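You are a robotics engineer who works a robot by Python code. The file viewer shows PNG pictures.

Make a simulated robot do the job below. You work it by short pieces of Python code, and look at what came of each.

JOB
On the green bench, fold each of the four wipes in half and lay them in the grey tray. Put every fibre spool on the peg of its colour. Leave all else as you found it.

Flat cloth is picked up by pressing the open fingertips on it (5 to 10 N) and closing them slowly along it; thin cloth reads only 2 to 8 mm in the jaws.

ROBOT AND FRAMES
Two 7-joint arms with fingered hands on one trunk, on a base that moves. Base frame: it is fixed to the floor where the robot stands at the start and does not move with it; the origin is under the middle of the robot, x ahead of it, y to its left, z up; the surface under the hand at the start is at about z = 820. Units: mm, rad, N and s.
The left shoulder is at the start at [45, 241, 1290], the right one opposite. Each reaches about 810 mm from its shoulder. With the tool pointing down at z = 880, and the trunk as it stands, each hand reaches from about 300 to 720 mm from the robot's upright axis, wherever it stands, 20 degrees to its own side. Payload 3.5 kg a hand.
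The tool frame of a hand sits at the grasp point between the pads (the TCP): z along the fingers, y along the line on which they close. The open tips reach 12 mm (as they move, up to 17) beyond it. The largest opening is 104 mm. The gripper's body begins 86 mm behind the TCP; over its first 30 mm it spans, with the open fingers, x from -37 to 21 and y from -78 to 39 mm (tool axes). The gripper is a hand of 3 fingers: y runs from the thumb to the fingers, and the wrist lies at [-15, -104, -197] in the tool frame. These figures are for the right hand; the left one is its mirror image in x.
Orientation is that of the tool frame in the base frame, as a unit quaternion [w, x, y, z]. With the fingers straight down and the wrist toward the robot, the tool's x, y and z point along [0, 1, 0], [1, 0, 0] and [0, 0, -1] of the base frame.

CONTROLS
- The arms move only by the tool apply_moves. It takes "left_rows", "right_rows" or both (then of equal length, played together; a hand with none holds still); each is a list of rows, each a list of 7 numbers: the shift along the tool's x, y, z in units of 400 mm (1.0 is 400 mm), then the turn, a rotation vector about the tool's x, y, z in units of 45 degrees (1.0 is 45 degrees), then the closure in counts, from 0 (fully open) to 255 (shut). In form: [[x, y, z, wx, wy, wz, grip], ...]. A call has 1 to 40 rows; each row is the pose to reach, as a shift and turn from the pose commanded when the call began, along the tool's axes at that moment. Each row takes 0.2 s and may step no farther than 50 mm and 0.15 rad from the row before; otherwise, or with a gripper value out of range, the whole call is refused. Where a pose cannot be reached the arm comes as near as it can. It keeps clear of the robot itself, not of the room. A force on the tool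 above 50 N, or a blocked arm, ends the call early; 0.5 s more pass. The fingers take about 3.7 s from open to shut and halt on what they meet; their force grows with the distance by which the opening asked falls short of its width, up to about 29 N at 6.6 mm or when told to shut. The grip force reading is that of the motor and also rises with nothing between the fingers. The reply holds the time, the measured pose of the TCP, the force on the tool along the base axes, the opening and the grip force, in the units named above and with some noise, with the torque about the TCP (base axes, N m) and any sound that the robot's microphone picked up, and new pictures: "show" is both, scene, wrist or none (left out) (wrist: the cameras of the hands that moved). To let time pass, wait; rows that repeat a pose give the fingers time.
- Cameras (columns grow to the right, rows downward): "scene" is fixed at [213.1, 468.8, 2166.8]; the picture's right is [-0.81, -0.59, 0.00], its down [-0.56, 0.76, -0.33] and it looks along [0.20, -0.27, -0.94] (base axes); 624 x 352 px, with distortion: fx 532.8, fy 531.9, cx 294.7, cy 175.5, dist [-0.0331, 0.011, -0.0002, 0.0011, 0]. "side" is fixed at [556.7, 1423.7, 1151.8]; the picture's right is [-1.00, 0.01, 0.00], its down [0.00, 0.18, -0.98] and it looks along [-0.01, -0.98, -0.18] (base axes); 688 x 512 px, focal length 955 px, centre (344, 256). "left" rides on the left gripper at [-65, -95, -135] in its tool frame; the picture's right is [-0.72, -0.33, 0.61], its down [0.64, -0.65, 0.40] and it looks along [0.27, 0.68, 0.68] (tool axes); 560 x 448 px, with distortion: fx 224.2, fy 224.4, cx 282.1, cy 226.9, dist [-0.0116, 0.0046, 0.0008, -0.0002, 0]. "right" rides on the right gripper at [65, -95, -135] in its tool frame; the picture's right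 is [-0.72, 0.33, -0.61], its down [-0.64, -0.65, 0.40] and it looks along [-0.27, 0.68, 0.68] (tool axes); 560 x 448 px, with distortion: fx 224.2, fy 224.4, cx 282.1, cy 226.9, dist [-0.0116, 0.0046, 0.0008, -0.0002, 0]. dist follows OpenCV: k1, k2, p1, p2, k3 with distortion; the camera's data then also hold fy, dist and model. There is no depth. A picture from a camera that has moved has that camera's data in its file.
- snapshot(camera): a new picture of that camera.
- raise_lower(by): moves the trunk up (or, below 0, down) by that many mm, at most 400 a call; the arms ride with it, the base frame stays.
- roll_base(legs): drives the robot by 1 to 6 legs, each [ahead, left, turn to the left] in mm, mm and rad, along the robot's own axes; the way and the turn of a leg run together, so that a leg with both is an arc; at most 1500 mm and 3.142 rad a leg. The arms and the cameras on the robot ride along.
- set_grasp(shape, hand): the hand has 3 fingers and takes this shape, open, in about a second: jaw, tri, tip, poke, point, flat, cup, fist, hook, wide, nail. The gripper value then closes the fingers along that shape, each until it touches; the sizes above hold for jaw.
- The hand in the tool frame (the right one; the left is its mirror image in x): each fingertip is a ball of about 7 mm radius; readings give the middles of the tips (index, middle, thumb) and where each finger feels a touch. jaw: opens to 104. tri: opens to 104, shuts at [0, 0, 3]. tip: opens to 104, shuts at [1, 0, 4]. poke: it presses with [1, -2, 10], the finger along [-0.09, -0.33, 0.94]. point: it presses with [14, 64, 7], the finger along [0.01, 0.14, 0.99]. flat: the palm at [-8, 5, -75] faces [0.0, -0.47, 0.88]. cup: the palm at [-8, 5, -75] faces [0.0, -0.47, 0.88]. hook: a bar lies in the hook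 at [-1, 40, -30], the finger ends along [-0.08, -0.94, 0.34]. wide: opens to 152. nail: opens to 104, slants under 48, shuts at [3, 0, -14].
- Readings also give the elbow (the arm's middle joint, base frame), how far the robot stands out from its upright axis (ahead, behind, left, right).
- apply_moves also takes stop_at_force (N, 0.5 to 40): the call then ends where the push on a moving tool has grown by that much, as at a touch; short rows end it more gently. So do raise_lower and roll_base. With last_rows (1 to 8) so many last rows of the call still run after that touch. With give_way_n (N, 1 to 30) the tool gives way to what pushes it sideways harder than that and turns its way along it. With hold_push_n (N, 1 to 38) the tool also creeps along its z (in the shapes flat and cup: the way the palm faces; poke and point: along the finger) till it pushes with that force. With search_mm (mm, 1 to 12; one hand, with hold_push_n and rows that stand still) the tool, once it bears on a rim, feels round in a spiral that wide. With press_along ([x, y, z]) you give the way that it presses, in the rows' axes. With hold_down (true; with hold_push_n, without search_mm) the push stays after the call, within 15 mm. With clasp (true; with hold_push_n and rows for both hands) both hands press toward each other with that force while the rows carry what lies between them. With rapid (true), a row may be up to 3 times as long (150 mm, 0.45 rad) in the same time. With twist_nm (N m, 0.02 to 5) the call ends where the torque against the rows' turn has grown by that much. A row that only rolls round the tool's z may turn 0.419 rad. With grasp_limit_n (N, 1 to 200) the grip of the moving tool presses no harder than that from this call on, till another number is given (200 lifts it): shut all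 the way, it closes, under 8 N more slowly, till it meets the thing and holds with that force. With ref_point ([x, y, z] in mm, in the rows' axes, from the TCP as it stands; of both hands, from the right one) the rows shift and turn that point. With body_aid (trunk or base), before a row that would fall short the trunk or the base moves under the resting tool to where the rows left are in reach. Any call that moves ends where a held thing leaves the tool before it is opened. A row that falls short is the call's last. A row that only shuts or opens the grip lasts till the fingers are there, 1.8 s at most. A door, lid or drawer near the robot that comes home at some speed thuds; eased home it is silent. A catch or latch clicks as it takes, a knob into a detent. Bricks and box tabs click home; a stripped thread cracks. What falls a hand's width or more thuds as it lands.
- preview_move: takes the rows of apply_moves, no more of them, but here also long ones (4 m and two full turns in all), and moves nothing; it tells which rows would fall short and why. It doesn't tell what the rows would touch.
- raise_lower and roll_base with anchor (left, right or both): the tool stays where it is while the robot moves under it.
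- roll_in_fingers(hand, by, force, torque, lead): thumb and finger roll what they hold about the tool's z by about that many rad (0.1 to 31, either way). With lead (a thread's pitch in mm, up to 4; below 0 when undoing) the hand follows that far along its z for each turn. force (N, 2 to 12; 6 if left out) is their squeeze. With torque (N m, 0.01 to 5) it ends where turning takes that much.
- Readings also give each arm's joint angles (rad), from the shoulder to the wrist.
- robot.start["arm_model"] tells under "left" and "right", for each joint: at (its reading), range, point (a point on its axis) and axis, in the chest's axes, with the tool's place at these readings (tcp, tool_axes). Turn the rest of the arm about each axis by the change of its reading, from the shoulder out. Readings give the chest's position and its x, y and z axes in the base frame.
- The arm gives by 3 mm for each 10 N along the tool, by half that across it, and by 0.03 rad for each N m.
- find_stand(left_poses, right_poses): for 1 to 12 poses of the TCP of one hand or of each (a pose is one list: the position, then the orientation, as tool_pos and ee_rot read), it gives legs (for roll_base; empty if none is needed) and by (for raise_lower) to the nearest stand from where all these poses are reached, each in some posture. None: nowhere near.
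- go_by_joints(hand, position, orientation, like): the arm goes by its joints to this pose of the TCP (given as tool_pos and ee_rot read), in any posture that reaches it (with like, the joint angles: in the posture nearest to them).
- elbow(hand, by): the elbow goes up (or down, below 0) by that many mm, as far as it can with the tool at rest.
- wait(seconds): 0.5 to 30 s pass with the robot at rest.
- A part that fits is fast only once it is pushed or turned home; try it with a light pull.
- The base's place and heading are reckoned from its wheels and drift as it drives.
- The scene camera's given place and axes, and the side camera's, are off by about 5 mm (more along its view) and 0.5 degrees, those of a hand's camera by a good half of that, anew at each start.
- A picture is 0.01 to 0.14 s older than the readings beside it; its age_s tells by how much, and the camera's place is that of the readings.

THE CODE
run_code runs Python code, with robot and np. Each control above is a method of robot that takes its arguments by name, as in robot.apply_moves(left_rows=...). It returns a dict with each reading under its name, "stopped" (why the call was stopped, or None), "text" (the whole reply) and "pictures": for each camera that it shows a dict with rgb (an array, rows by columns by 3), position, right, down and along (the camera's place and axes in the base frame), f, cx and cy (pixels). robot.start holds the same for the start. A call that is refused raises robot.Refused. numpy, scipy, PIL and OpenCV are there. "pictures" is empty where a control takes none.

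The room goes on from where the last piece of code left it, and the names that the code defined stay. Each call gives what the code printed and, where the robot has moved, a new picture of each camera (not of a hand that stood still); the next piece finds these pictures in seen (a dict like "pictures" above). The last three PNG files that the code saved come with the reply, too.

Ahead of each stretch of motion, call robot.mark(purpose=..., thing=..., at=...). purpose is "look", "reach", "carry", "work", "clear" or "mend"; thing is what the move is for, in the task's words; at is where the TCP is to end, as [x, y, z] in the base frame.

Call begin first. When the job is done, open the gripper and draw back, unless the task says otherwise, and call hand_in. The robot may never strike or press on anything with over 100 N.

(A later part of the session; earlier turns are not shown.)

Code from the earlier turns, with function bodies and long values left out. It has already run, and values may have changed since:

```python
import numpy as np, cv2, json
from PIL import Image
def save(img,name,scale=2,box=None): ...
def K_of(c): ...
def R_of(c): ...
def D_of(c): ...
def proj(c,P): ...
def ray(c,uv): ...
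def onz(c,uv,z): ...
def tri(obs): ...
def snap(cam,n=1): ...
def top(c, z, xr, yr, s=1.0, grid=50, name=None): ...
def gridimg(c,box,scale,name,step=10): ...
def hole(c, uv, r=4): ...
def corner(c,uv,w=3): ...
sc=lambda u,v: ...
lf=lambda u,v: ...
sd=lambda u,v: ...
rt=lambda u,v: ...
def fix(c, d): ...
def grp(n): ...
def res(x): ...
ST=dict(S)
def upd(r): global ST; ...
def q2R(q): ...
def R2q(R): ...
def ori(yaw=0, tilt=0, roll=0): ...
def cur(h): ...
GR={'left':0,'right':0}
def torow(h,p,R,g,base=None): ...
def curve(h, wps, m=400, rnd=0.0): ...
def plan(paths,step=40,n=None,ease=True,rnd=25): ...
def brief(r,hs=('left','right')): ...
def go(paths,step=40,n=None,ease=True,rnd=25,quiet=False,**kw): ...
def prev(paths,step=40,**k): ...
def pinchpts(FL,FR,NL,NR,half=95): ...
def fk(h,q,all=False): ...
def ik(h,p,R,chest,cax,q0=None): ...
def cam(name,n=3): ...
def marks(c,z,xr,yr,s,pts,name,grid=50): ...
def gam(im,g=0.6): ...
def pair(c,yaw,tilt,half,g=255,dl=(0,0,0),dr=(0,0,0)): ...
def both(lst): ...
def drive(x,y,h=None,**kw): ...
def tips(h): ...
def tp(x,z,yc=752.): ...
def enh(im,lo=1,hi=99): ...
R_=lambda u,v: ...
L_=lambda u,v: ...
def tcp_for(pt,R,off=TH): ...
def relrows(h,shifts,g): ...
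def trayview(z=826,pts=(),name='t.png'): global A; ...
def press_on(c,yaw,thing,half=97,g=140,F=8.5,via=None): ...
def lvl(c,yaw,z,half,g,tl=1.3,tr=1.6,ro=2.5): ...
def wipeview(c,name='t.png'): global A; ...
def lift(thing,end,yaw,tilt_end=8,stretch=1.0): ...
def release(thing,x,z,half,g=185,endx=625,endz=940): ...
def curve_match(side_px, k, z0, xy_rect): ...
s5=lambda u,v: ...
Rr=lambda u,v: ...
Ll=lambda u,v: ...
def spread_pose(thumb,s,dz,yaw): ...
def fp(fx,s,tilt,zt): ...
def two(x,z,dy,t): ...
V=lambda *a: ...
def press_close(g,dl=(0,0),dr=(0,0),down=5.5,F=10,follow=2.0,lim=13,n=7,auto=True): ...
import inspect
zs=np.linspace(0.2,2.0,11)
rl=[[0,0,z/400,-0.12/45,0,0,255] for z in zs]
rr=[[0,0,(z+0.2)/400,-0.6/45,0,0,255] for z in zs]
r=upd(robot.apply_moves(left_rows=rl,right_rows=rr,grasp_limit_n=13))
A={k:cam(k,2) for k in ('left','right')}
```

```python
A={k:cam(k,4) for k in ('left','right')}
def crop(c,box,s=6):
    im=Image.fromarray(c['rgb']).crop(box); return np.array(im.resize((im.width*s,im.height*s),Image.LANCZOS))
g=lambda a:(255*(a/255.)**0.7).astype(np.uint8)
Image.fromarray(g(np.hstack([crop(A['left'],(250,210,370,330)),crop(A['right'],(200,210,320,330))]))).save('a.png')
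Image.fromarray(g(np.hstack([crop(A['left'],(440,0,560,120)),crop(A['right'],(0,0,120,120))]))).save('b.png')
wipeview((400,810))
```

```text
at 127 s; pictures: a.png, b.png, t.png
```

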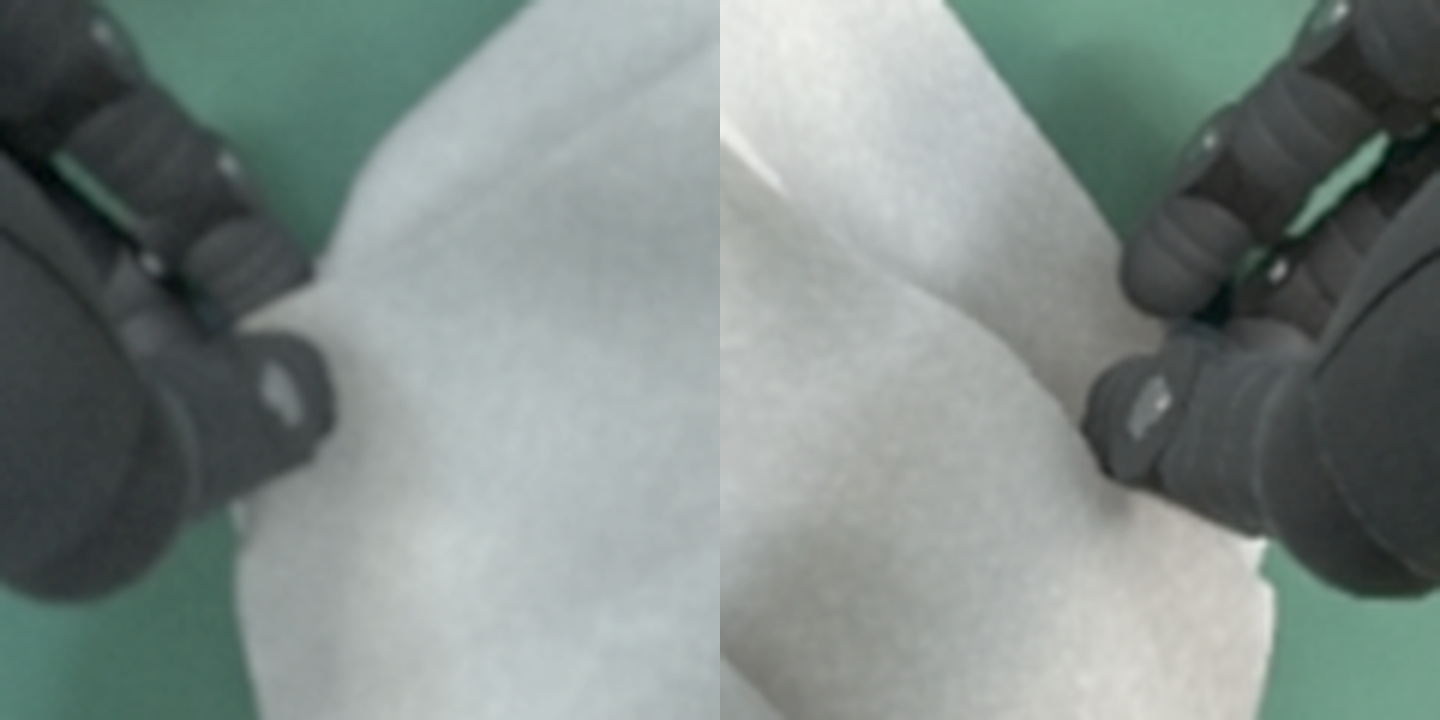

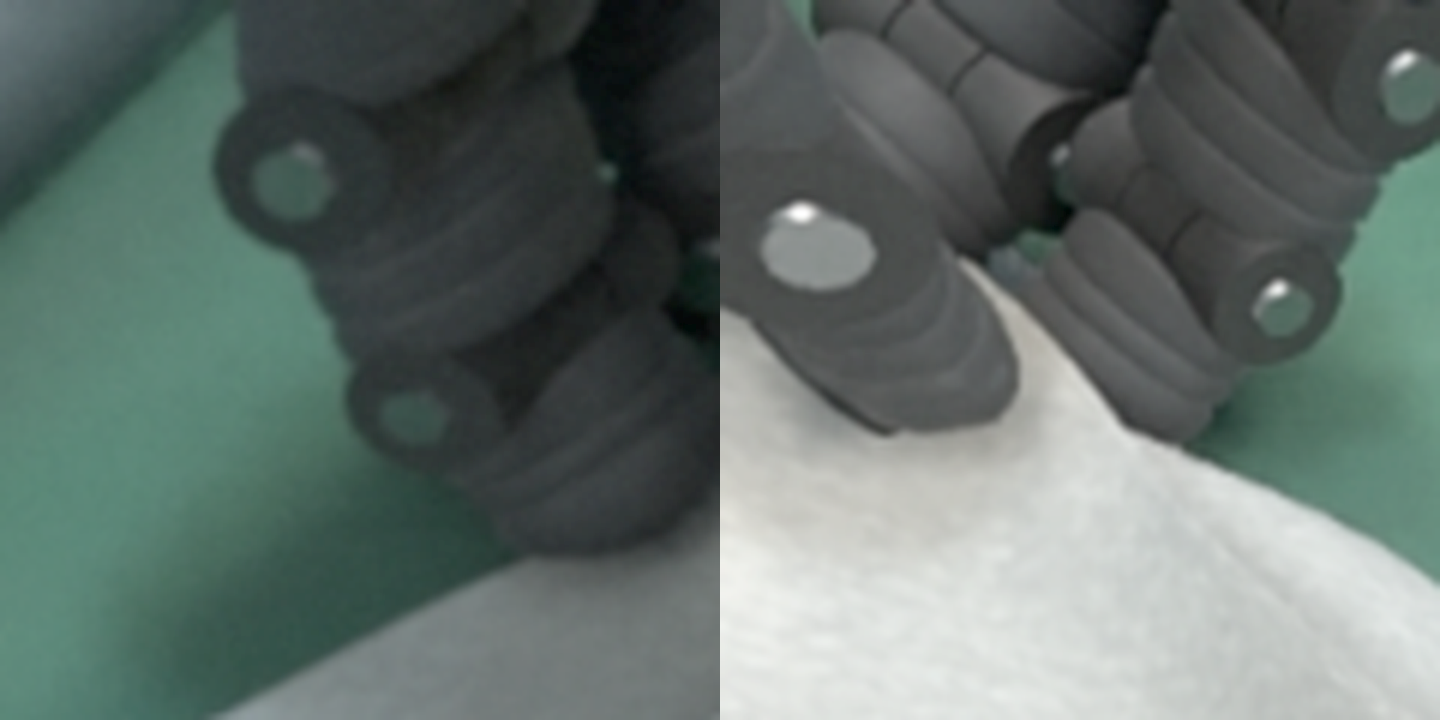

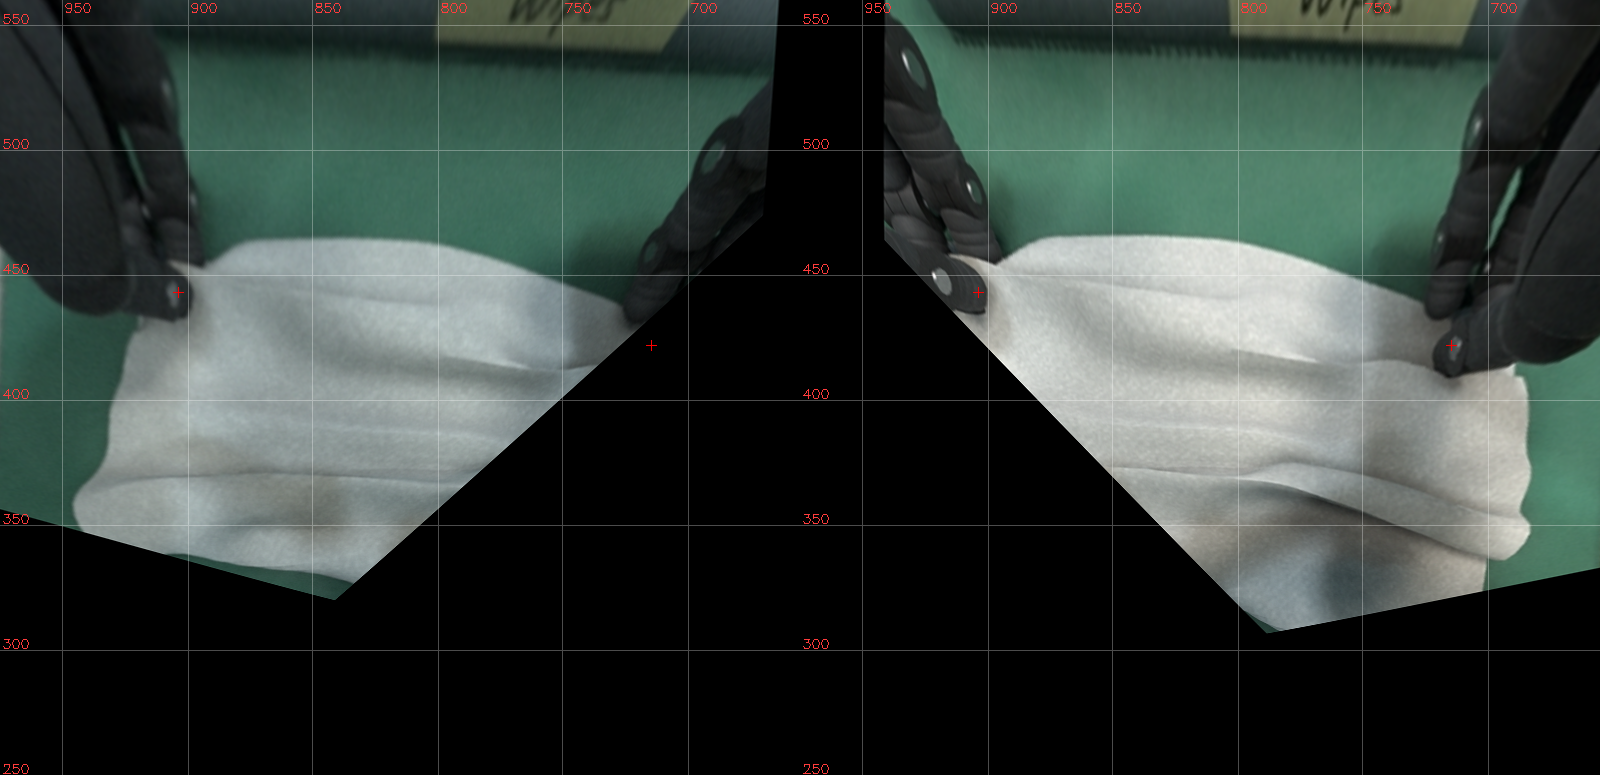

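```python
robot.mark(purpose='mend',thing='white wipe',at=[443.,904.,860.])
sh=[(0,0,z) for z in (1.5,3,4,8,16,26)]
r=upd(robot.apply_moves(left_rows=relrows('left',sh,255),right_rows=relrows('right',sh,255),grasp_limit_n=16)); brief(r)
A={k:cam(k,2) for k in ('left','right')}
Image.fromarray(np.hstack([A['left']['rgb'],A['right']['rgb']])).resize((1680,672),Image.LANCZOS).save('a.png')
```

```text
t 128.2 stopped stopped in row 6 (right hand): the held thing left the tool; the commanded pose is now the measured one base [31.6, 739.7, 0.01]
  left [438.1, 904.3, 850.2] F [-0.1, 0.1, -0.4] open 0.2 gf 15.4 tips [[-7.6, 7.8, 3.8], [12.3, 0.8, 3.6], [-2.1, -5.6, 1.4]] elb [164.0, 1134.0, 1044.0]
  right [417.7, 714.7, 850.2] F [-0.1, 0.2, -0.8] open 0.1 gf 16.0 tips [[5.5, 12.8, 3.1], [-11.5, 2.3, 3.2], [0.5, 4.7, 0.6]] elb [192.0, 465.0, 1010.0]
  > left joints allow a turn about the tool's z of: [4.014, -1.396]
  > right joints allow a turn about the tool's z of: [0.698, -4.189]
  > stopped in row 6 (right hand): the held thing left the tool; the commanded pose is now the measured one
at 128 s; pictures: scene, right, left, side, a.png
```

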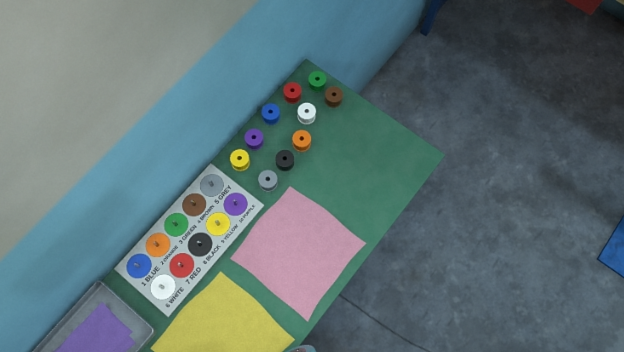

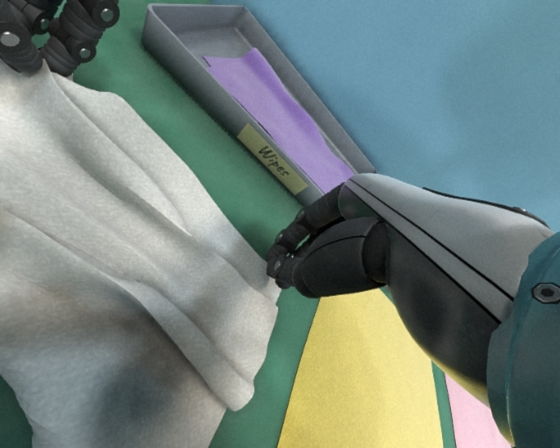

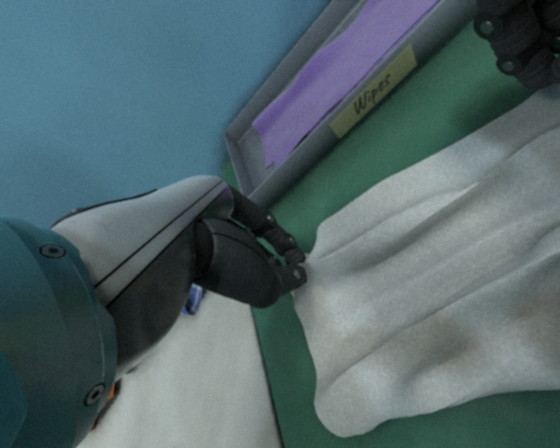

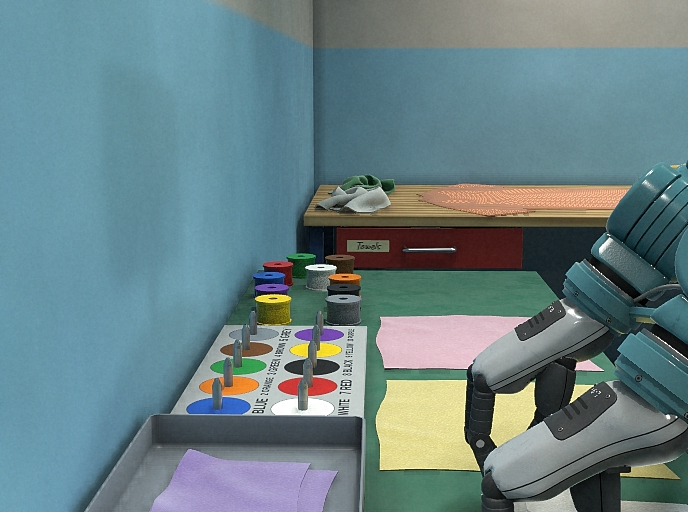

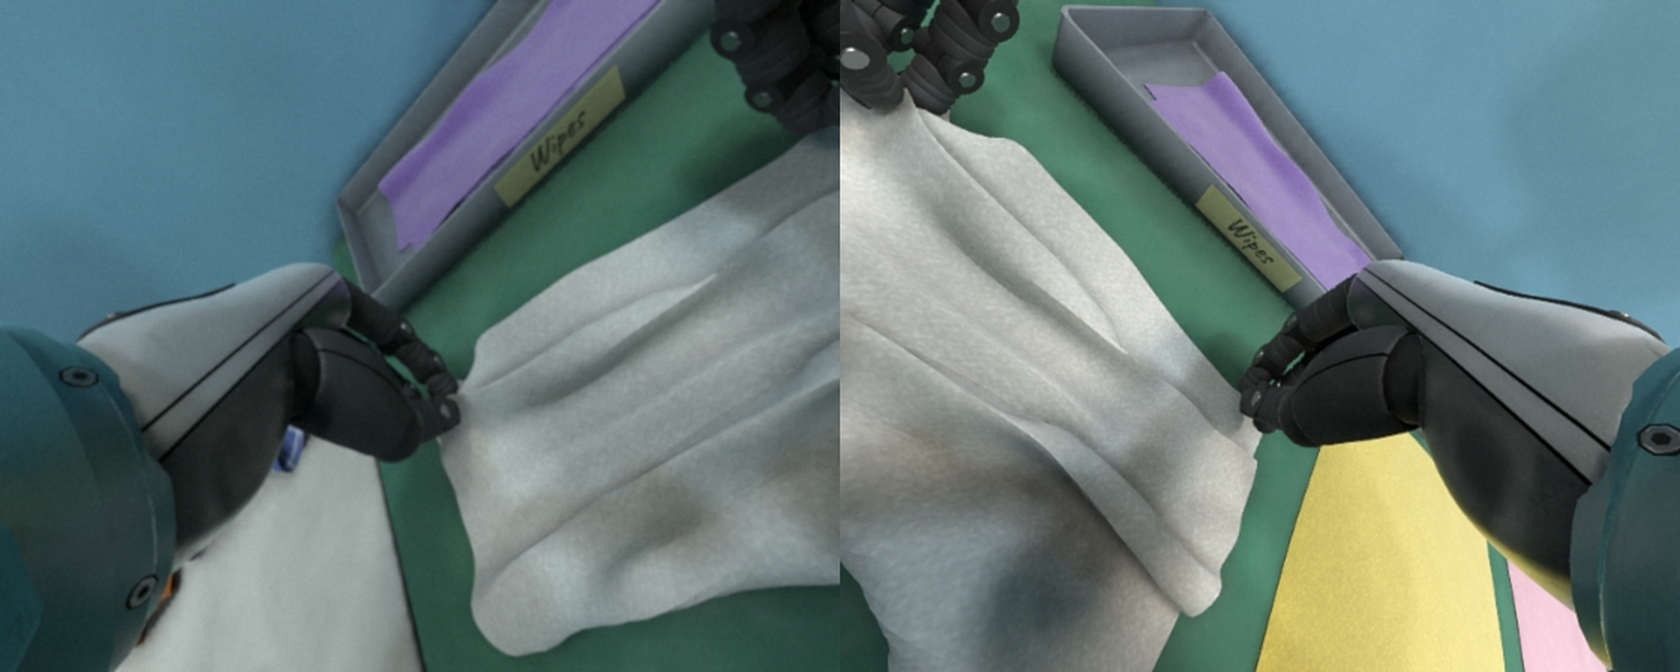

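```python
A={k:cam(k,4) for k in ('left','right')}
ims=[marks(A[k],824,(300,500),(660,960),2.8,[cur('left')[0],cur('right')[0]],'t.png',grid=25) for k in('left','right')]
Image.fromarray(np.hstack(ims)).save('t.png')
Image.fromarray(g(crop(A['right'],(100,150,330,448),4))).save('a.png')
Image.fromarray(g(crop(A['left'],(270,0,560,298),4))).save('b.png')
```

```text
at 128 s; pictures: t.png, a.png, b.png
```

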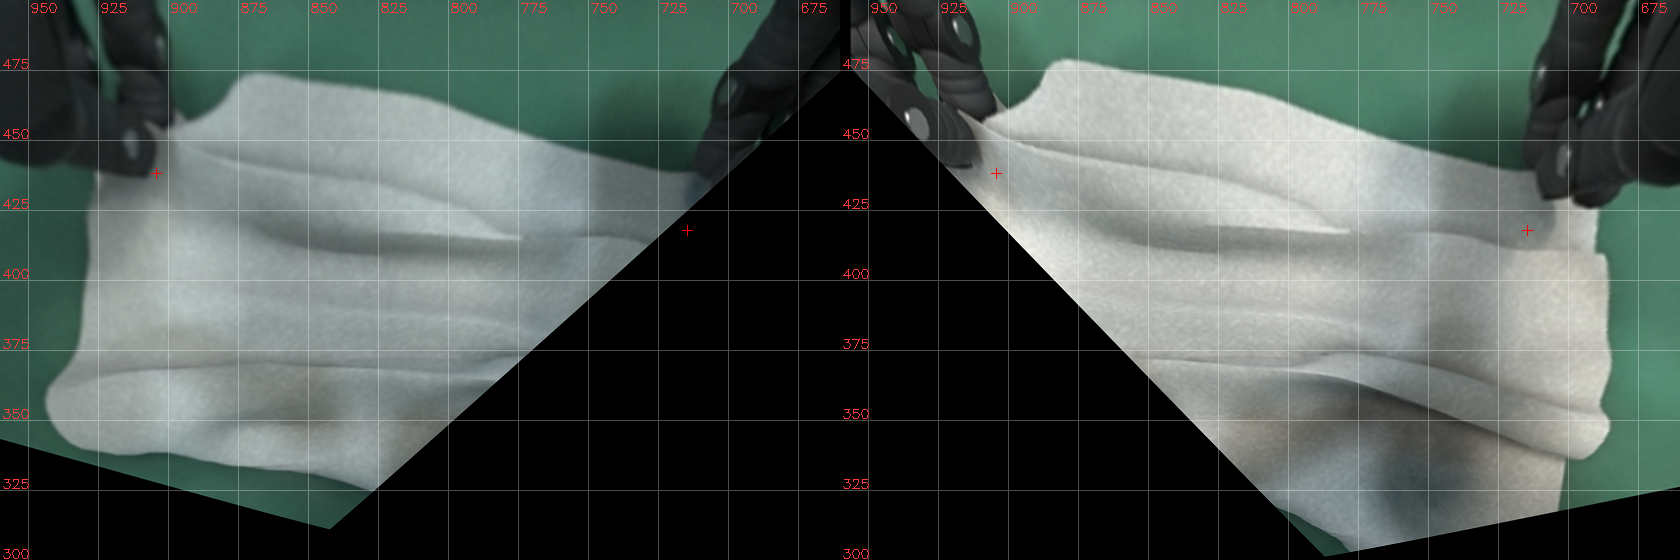

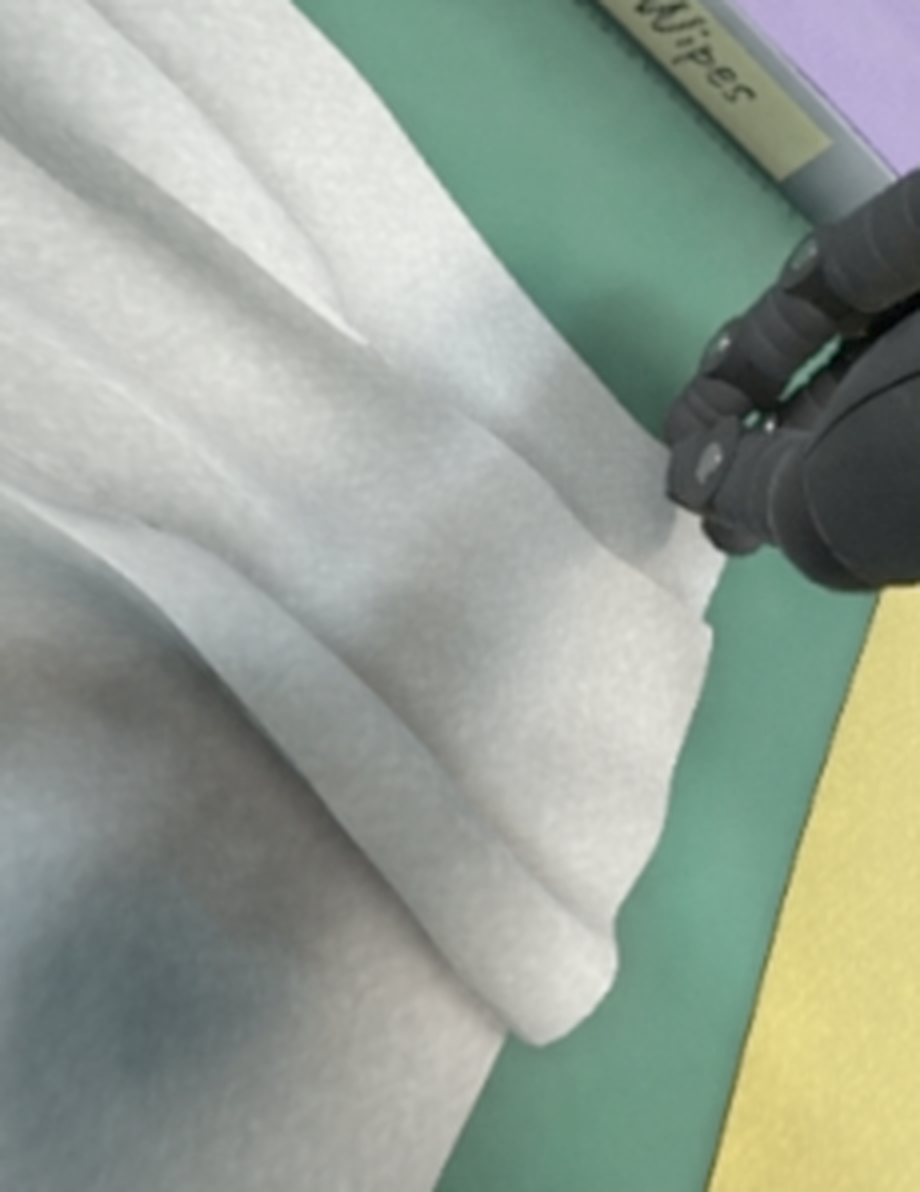

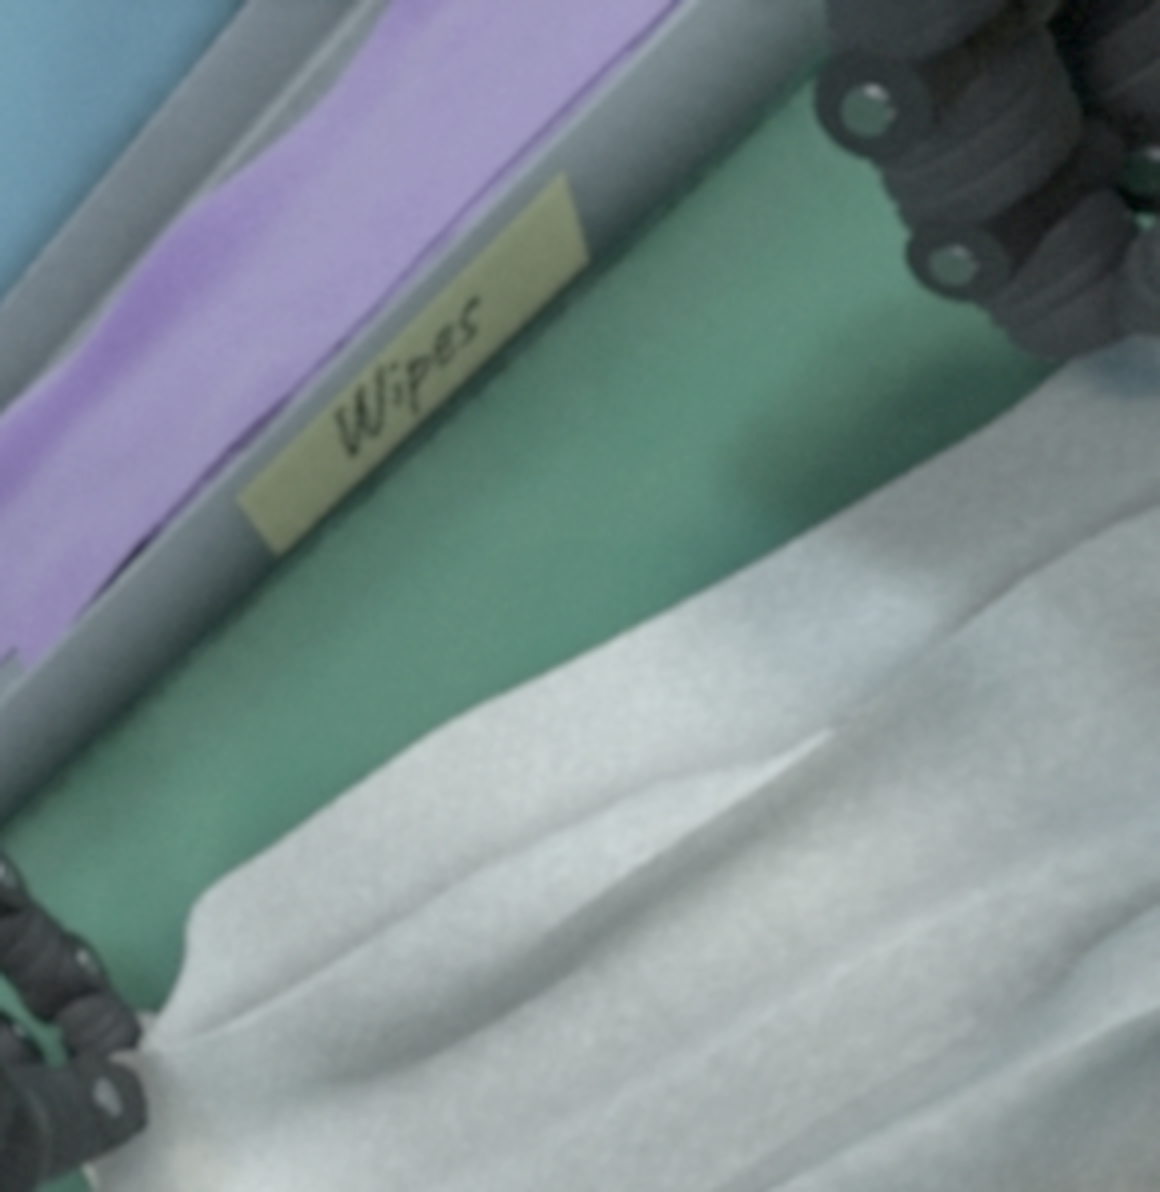

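```python
robot.mark(purpose='mend',thing='white wipe',at=[407.,711.,833.])
G3=150
Rr=ori(-5,0.8,-2.3)
p=np.array([406.5,711,838.])
rows=[torow('right',[412,713,851],Rr,G3),torow('right',[408,711.5,846],Rr,G3),torow('right',p,Rr,G3)]
r=upd(robot.apply_moves(right_rows=rows)); GR['right']=G3
M0=np.array(ST['right_moment']); print(M0, ST['right_contact_force'])
r=upd(robot.apply_moves(right_rows=relrows('right',[(0,0,-z) for z in (3.6,5.5,5.5,5.5,5.5)],G3),hold_push_n=9)); brief(r)
f=np.array(ST['right_contact_force']); m=np.array(ST['right_moment'])-M0; print('cop',(-m[1]*1000-11*f[0])/f[2],m,tips('right').round(1))
A={k:cam(k,2) for k in ('left','right')}
Image.fromarray(g(crop(A['right'],(100,150,330,448),4))).save('a.png')
```

```text
[0.01 0.05 0.01] [0.1, 0.0, 0.6]
t 130.6 stopped None base [31.7, 739.7, 0.01]
  left [437.8, 904.3, 850.3] F [-0.1, -0.4, 0.1] open 0.1 gf 16.0 tips [[-7.6, 7.8, 3.8], [12.3, 0.8, 3.6], [-2.1, -5.6, 1.4]] elb [165.0, 1134.0, 1044.0]
  right [406.5, 711.8, 832.9] F [-1.0, -0.8, 8.8] open 43.6 gf 0.1 tips [[6.2, 28.6, 4.9], [-10.2, 29.5, 3.7], [-1.1, -29.7, 2.8]] elb [179.0, 463.0, 1006.0]
  > right joints allow a turn about the tool's z of: [0.698, -4.363]
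cop -11.249999999999998 [-0.03  0.11 -0.02] [[435.6 715.3 828.1]
 [435.  698.9 829.9]
 [376.8 713.2 829.8]]
at 131 s; pictures: scene, right, side, a.png
```

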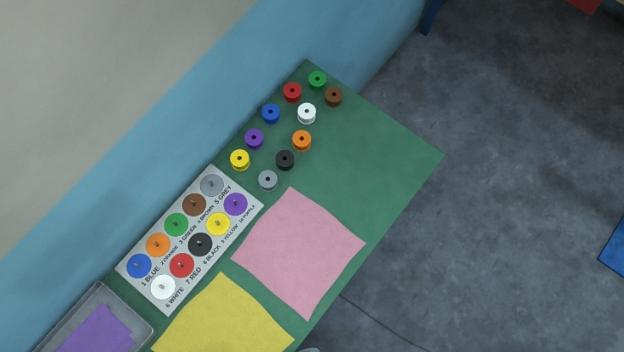

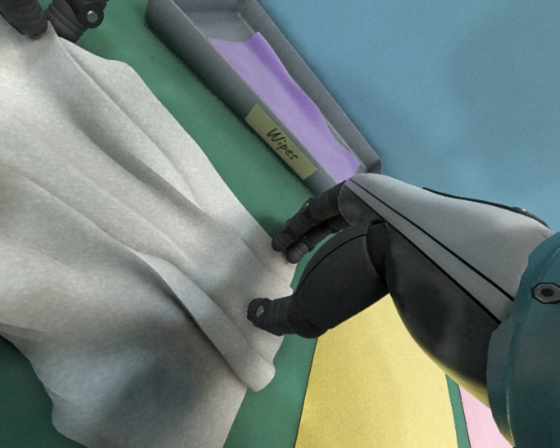

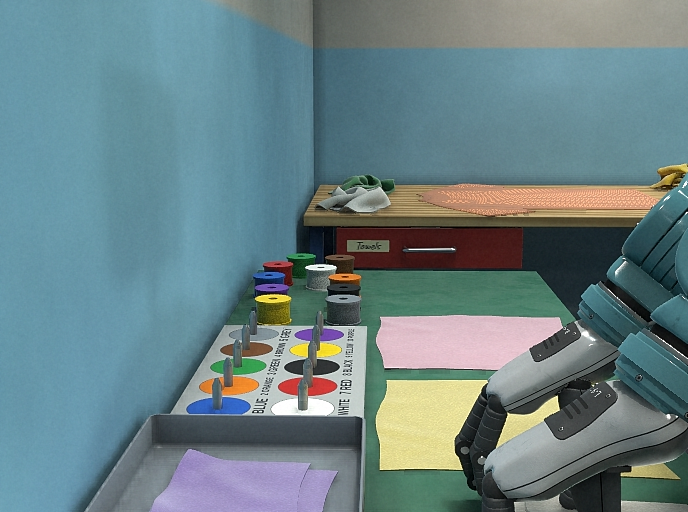

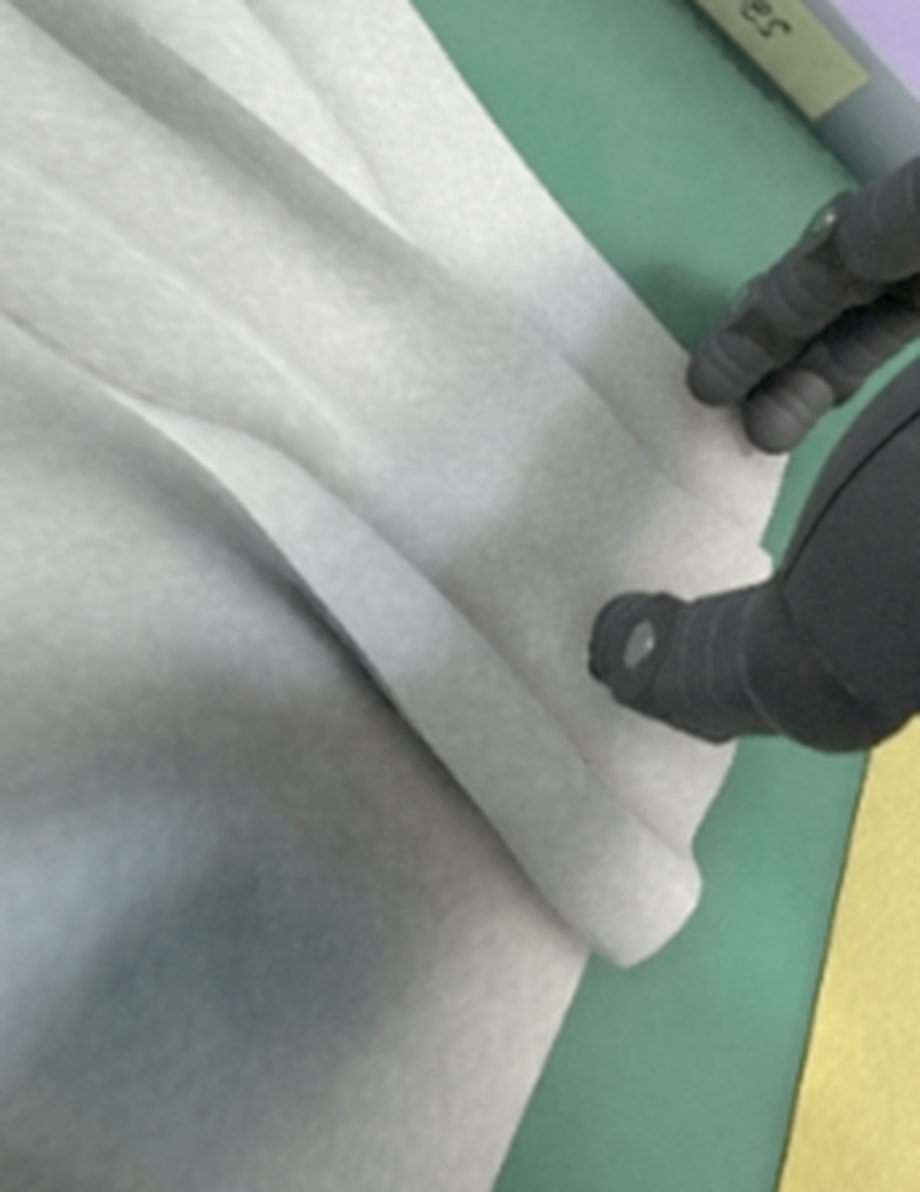

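```python
zs=np.linspace(0.2,1.6,9)
rr=[[0,0,z/400,w/45,0,0,255] for z,w in zip(zs,np.linspace(0,-0.2,9))]
r=upd(robot.apply_moves(right_rows=rr,grasp_limit_n=13)); brief(r); GR.update(right=255)
A={k:cam(k,2) for k in ('left','right')}
Image.fromarray(g(crop(A['right'],(100,150,330,448),4))).save('a.png')
Image.fromarray(g(crop(A['left'],(380,0,560,180),5))).save('b.png')
print(ST['right_moment'])
```

```text
t 134.6 stopped None base [31.7, 739.7, 0.01]
  left [437.6, 904.2, 850.5] F [-0.1, -0.4, 0.4] open 0.1 gf 16.2 tips [[-7.6, 7.8, 3.8], [12.3, 0.8, 3.6], [-2.1, -5.6, 1.4]] elb [165.0, 1134.0, 1044.0]
  right [405.9, 712.2, 832.1] F [-2.7, -0.2, 9.2] open 7.6 gf 12.7 tips [[4.5, 6.6, 0.9], [-11.3, -1.3, 3.6], [3.0, -13.3, 2.4]] elb [178.0, 463.0, 1006.0]
  > right joints allow a turn about the tool's z of: [0.698, -4.363]
[-0.03, 0.14, 0.04]
at 135 s; pictures: scene, right, side, a.png, b.png
```

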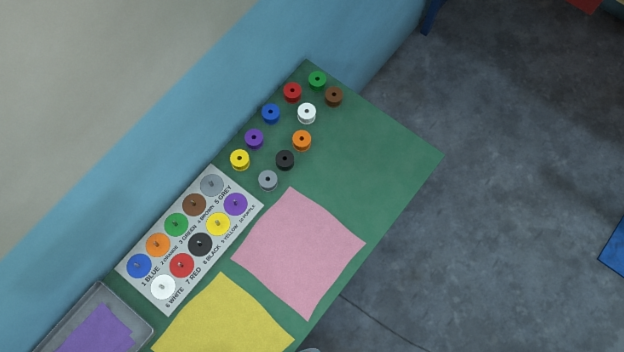

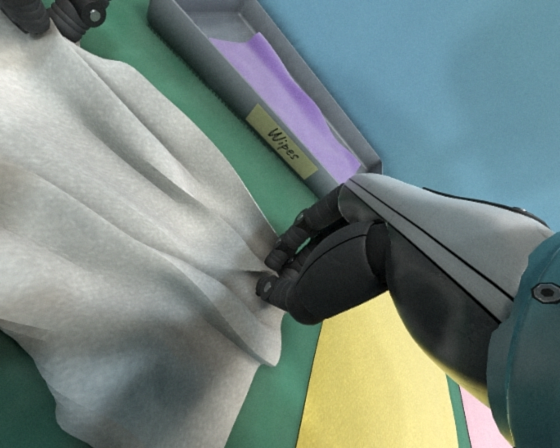

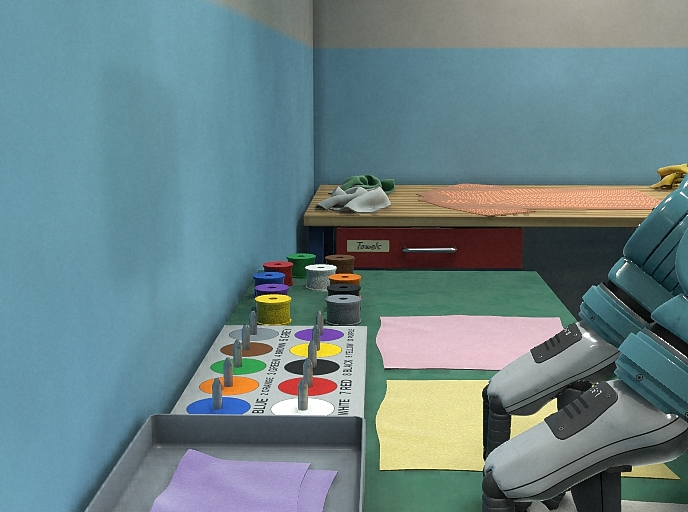

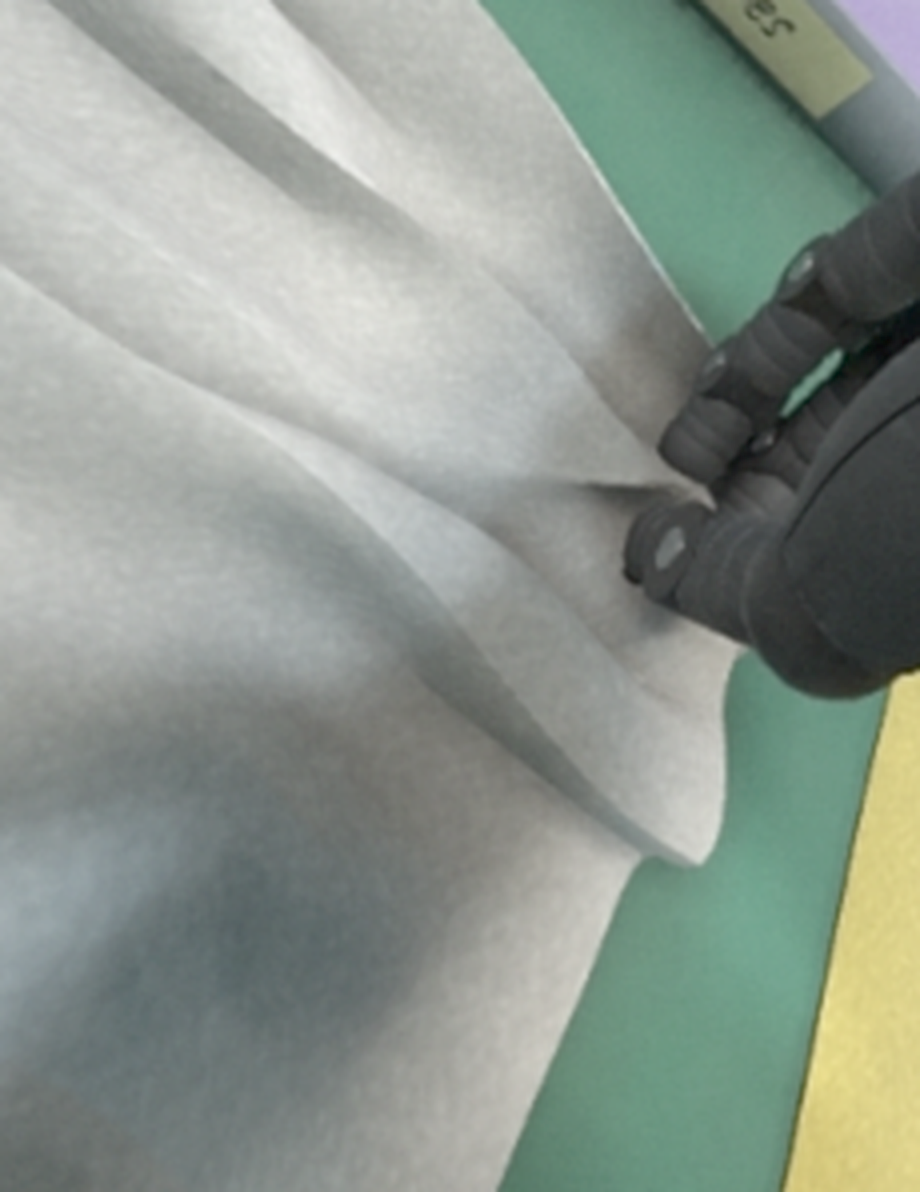

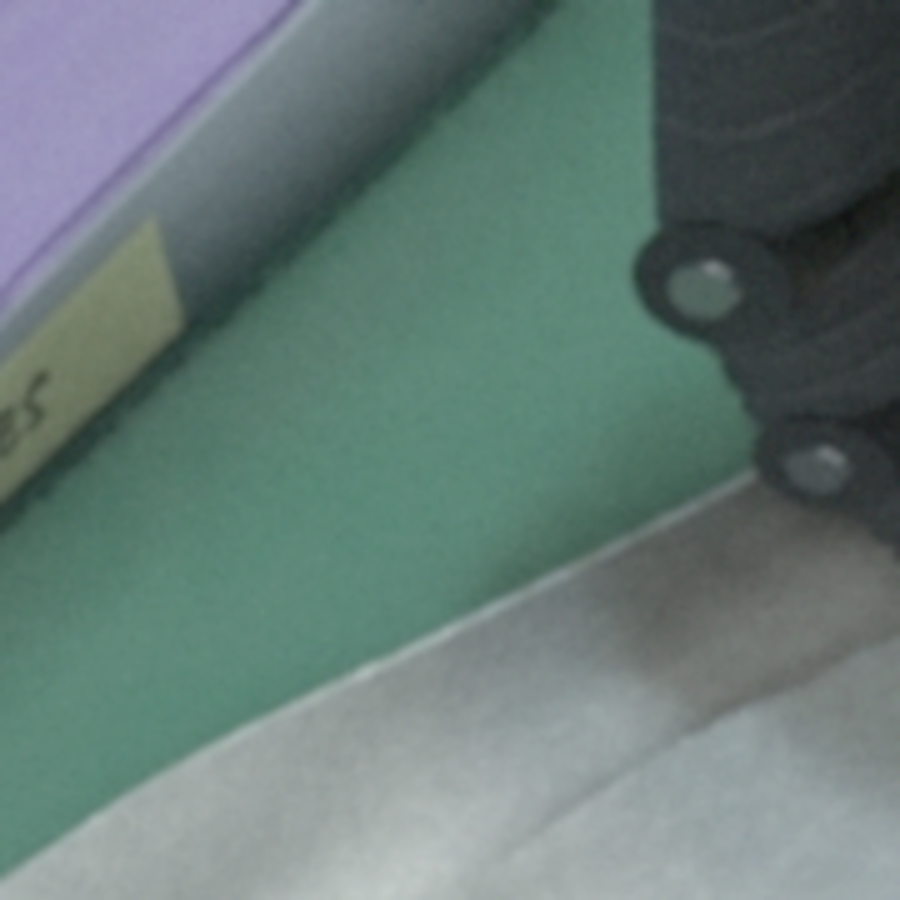

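```python
pL,RL_=cur('left'); pR,RR_=cur('right')
w1=((pL+[0,0,2],RL_,255),(pR+[1,0,18],RR_,255))
w2=pair([425,806,900],-8,2,98.5)
w3=pair([430,790,1010],-4,8,99.5)
w4=pair([500,760,1095],-2.5,20,100)
prev(both([w1,w2,w3,w4]),step=26,rnd=20)
for x,z,t in [(700,1060,28),(700,1095,28),(570,930,20),(675,860,20)]:
    a,b=pair(tp(x,z),-2.5,t,100)
    r=robot.preview_move(left_rows=[torow('left',*a)],right_rows=[torow('right',*b)]); print(x,z,t,r['text'])
```

```text
16 rows: every row is in reach
left fingertips at the last pose, as now bent (base frame): [[513.0, 853.0, 1094.0], [507.0, 872.0, 1091.0], [500.0, 859.0, 1092.0]]
right fingertips at the last pose, as now bent (base frame): [[502.0, 663.0, 1092.0], [494.0, 647.0, 1088.0], [483.0, 661.0, 1085.0]]
700 1060 28 every row is in reach
left fingertips at the last pose, as now bent (base frame): [[713.0, 842.0, 1060.0], [708.0, 861.0, 1057.0], [701.0, 848.0, 1057.0]]
right fingertips at the last pose, as now bent (base frame): [[702.0, 652.0, 1059.0], [695.0, 636.0, 1054.0], [684.0, 650.0, 1049.0]]
700 1095 28 every row is in reach
left fingertips at the last pose, as now bent (base frame): [[713.0, 842.0, 1095.0], [708.0, 861.0, 1092.0], [700.0, 848.0, 1092.0]]
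right fingertips at the last pose, as now bent (base frame): [[701.0, 652.0, 1094.0], [695.0, 636.0, 1089.0], [684.0, 650.0, 1084.0]]
570 930 20 every row is in reach
left fingertips at the last pose, as now bent (base frame): [[583.0, 848.0, 929.0], [578.0, 867.0, 926.0], [570.0, 853.0, 927.0]]
right fingertips at the last pose, as now bent (base frame): [[573.0, 658.0, 928.0], [565.0, 642.0, 923.0], [554.0, 656.0, 920.0]]
675 860 20 every row is in reach
left fingertips at the last pose, as now bent (base frame): [[688.0, 843.0, 859.0], [683.0, 862.0, 857.0], [675.0, 849.0, 857.0]]
right fingertips at the last pose, as now bent (base frame): [[678.0, 653.0, 858.0], [670.0, 638.0, 854.0], [660.0, 651.0, 851.0]]
at 135 s; pictures: scene, side
```

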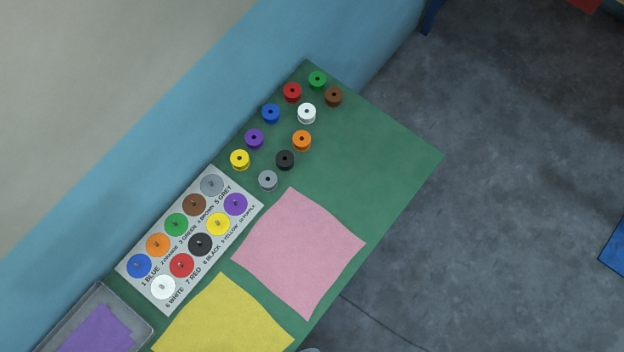

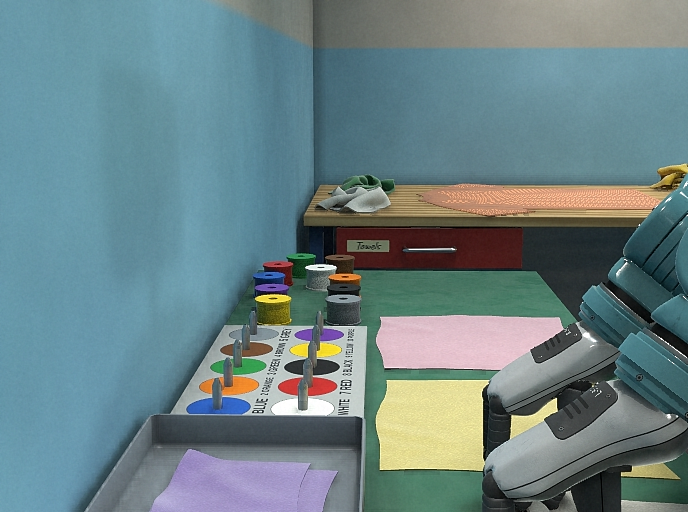

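```python
robot.mark(purpose='mend',thing='white wipe',at=[500.,760.,1095.])
ra,_=plan(both([w1,w2,w3,w4]),step=24,rnd=20)
pre={'left':[torow('left',pL,RL_,255)]*2,'right':[torow('right',pR+[0,0,z],RR_,255) for z in (2,3.5)]}
r=upd(robot.apply_moves(left_rows=pre['left']+ra['left_rows'],right_rows=pre['right']+ra['right_rows'])); brief(r)
A={k:cam(k,2) for k in ('left','right','side')}
Image.fromarray(np.hstack([A['left']['rgb'],A['right']['rgb']])).resize((1680,672),Image.LANCZOS).save('a.png')
Image.fromarray(A['side']['rgb']).resize((1376,1024),Image.LANCZOS).save('b.png')
```

```text
t 138.9 stopped None base [31.7, 739.7, 0.01]
  left [504.1, 860.2, 1095.0] F [-0.4, 0.2, -0.7] open 0.0 gf 15.9 tips [[-5.5, 6.2, 4.4], [10.8, 0.7, 4.3], [-0.7, -6.7, 0.7]] elb [266.0, 1102.0, 1088.0]
  right [494.6, 658.1, 1091.4] F [-0.1, 1.7, -1.0] open 6.4 gf 13.0 tips [[6.2, 7.4, 0.3], [-11.3, -1.3, 3.6], [1.9, -8.1, -0.5]] elb [272.0, 440.0, 1063.0]
  > left joints allow a turn about the tool's z of: [4.363, -0.873]
  > right joints allow a turn about the tool's z of: [0.524, -4.538]
at 139 s; pictures: scene, right, left, side, a.png, b.png
```

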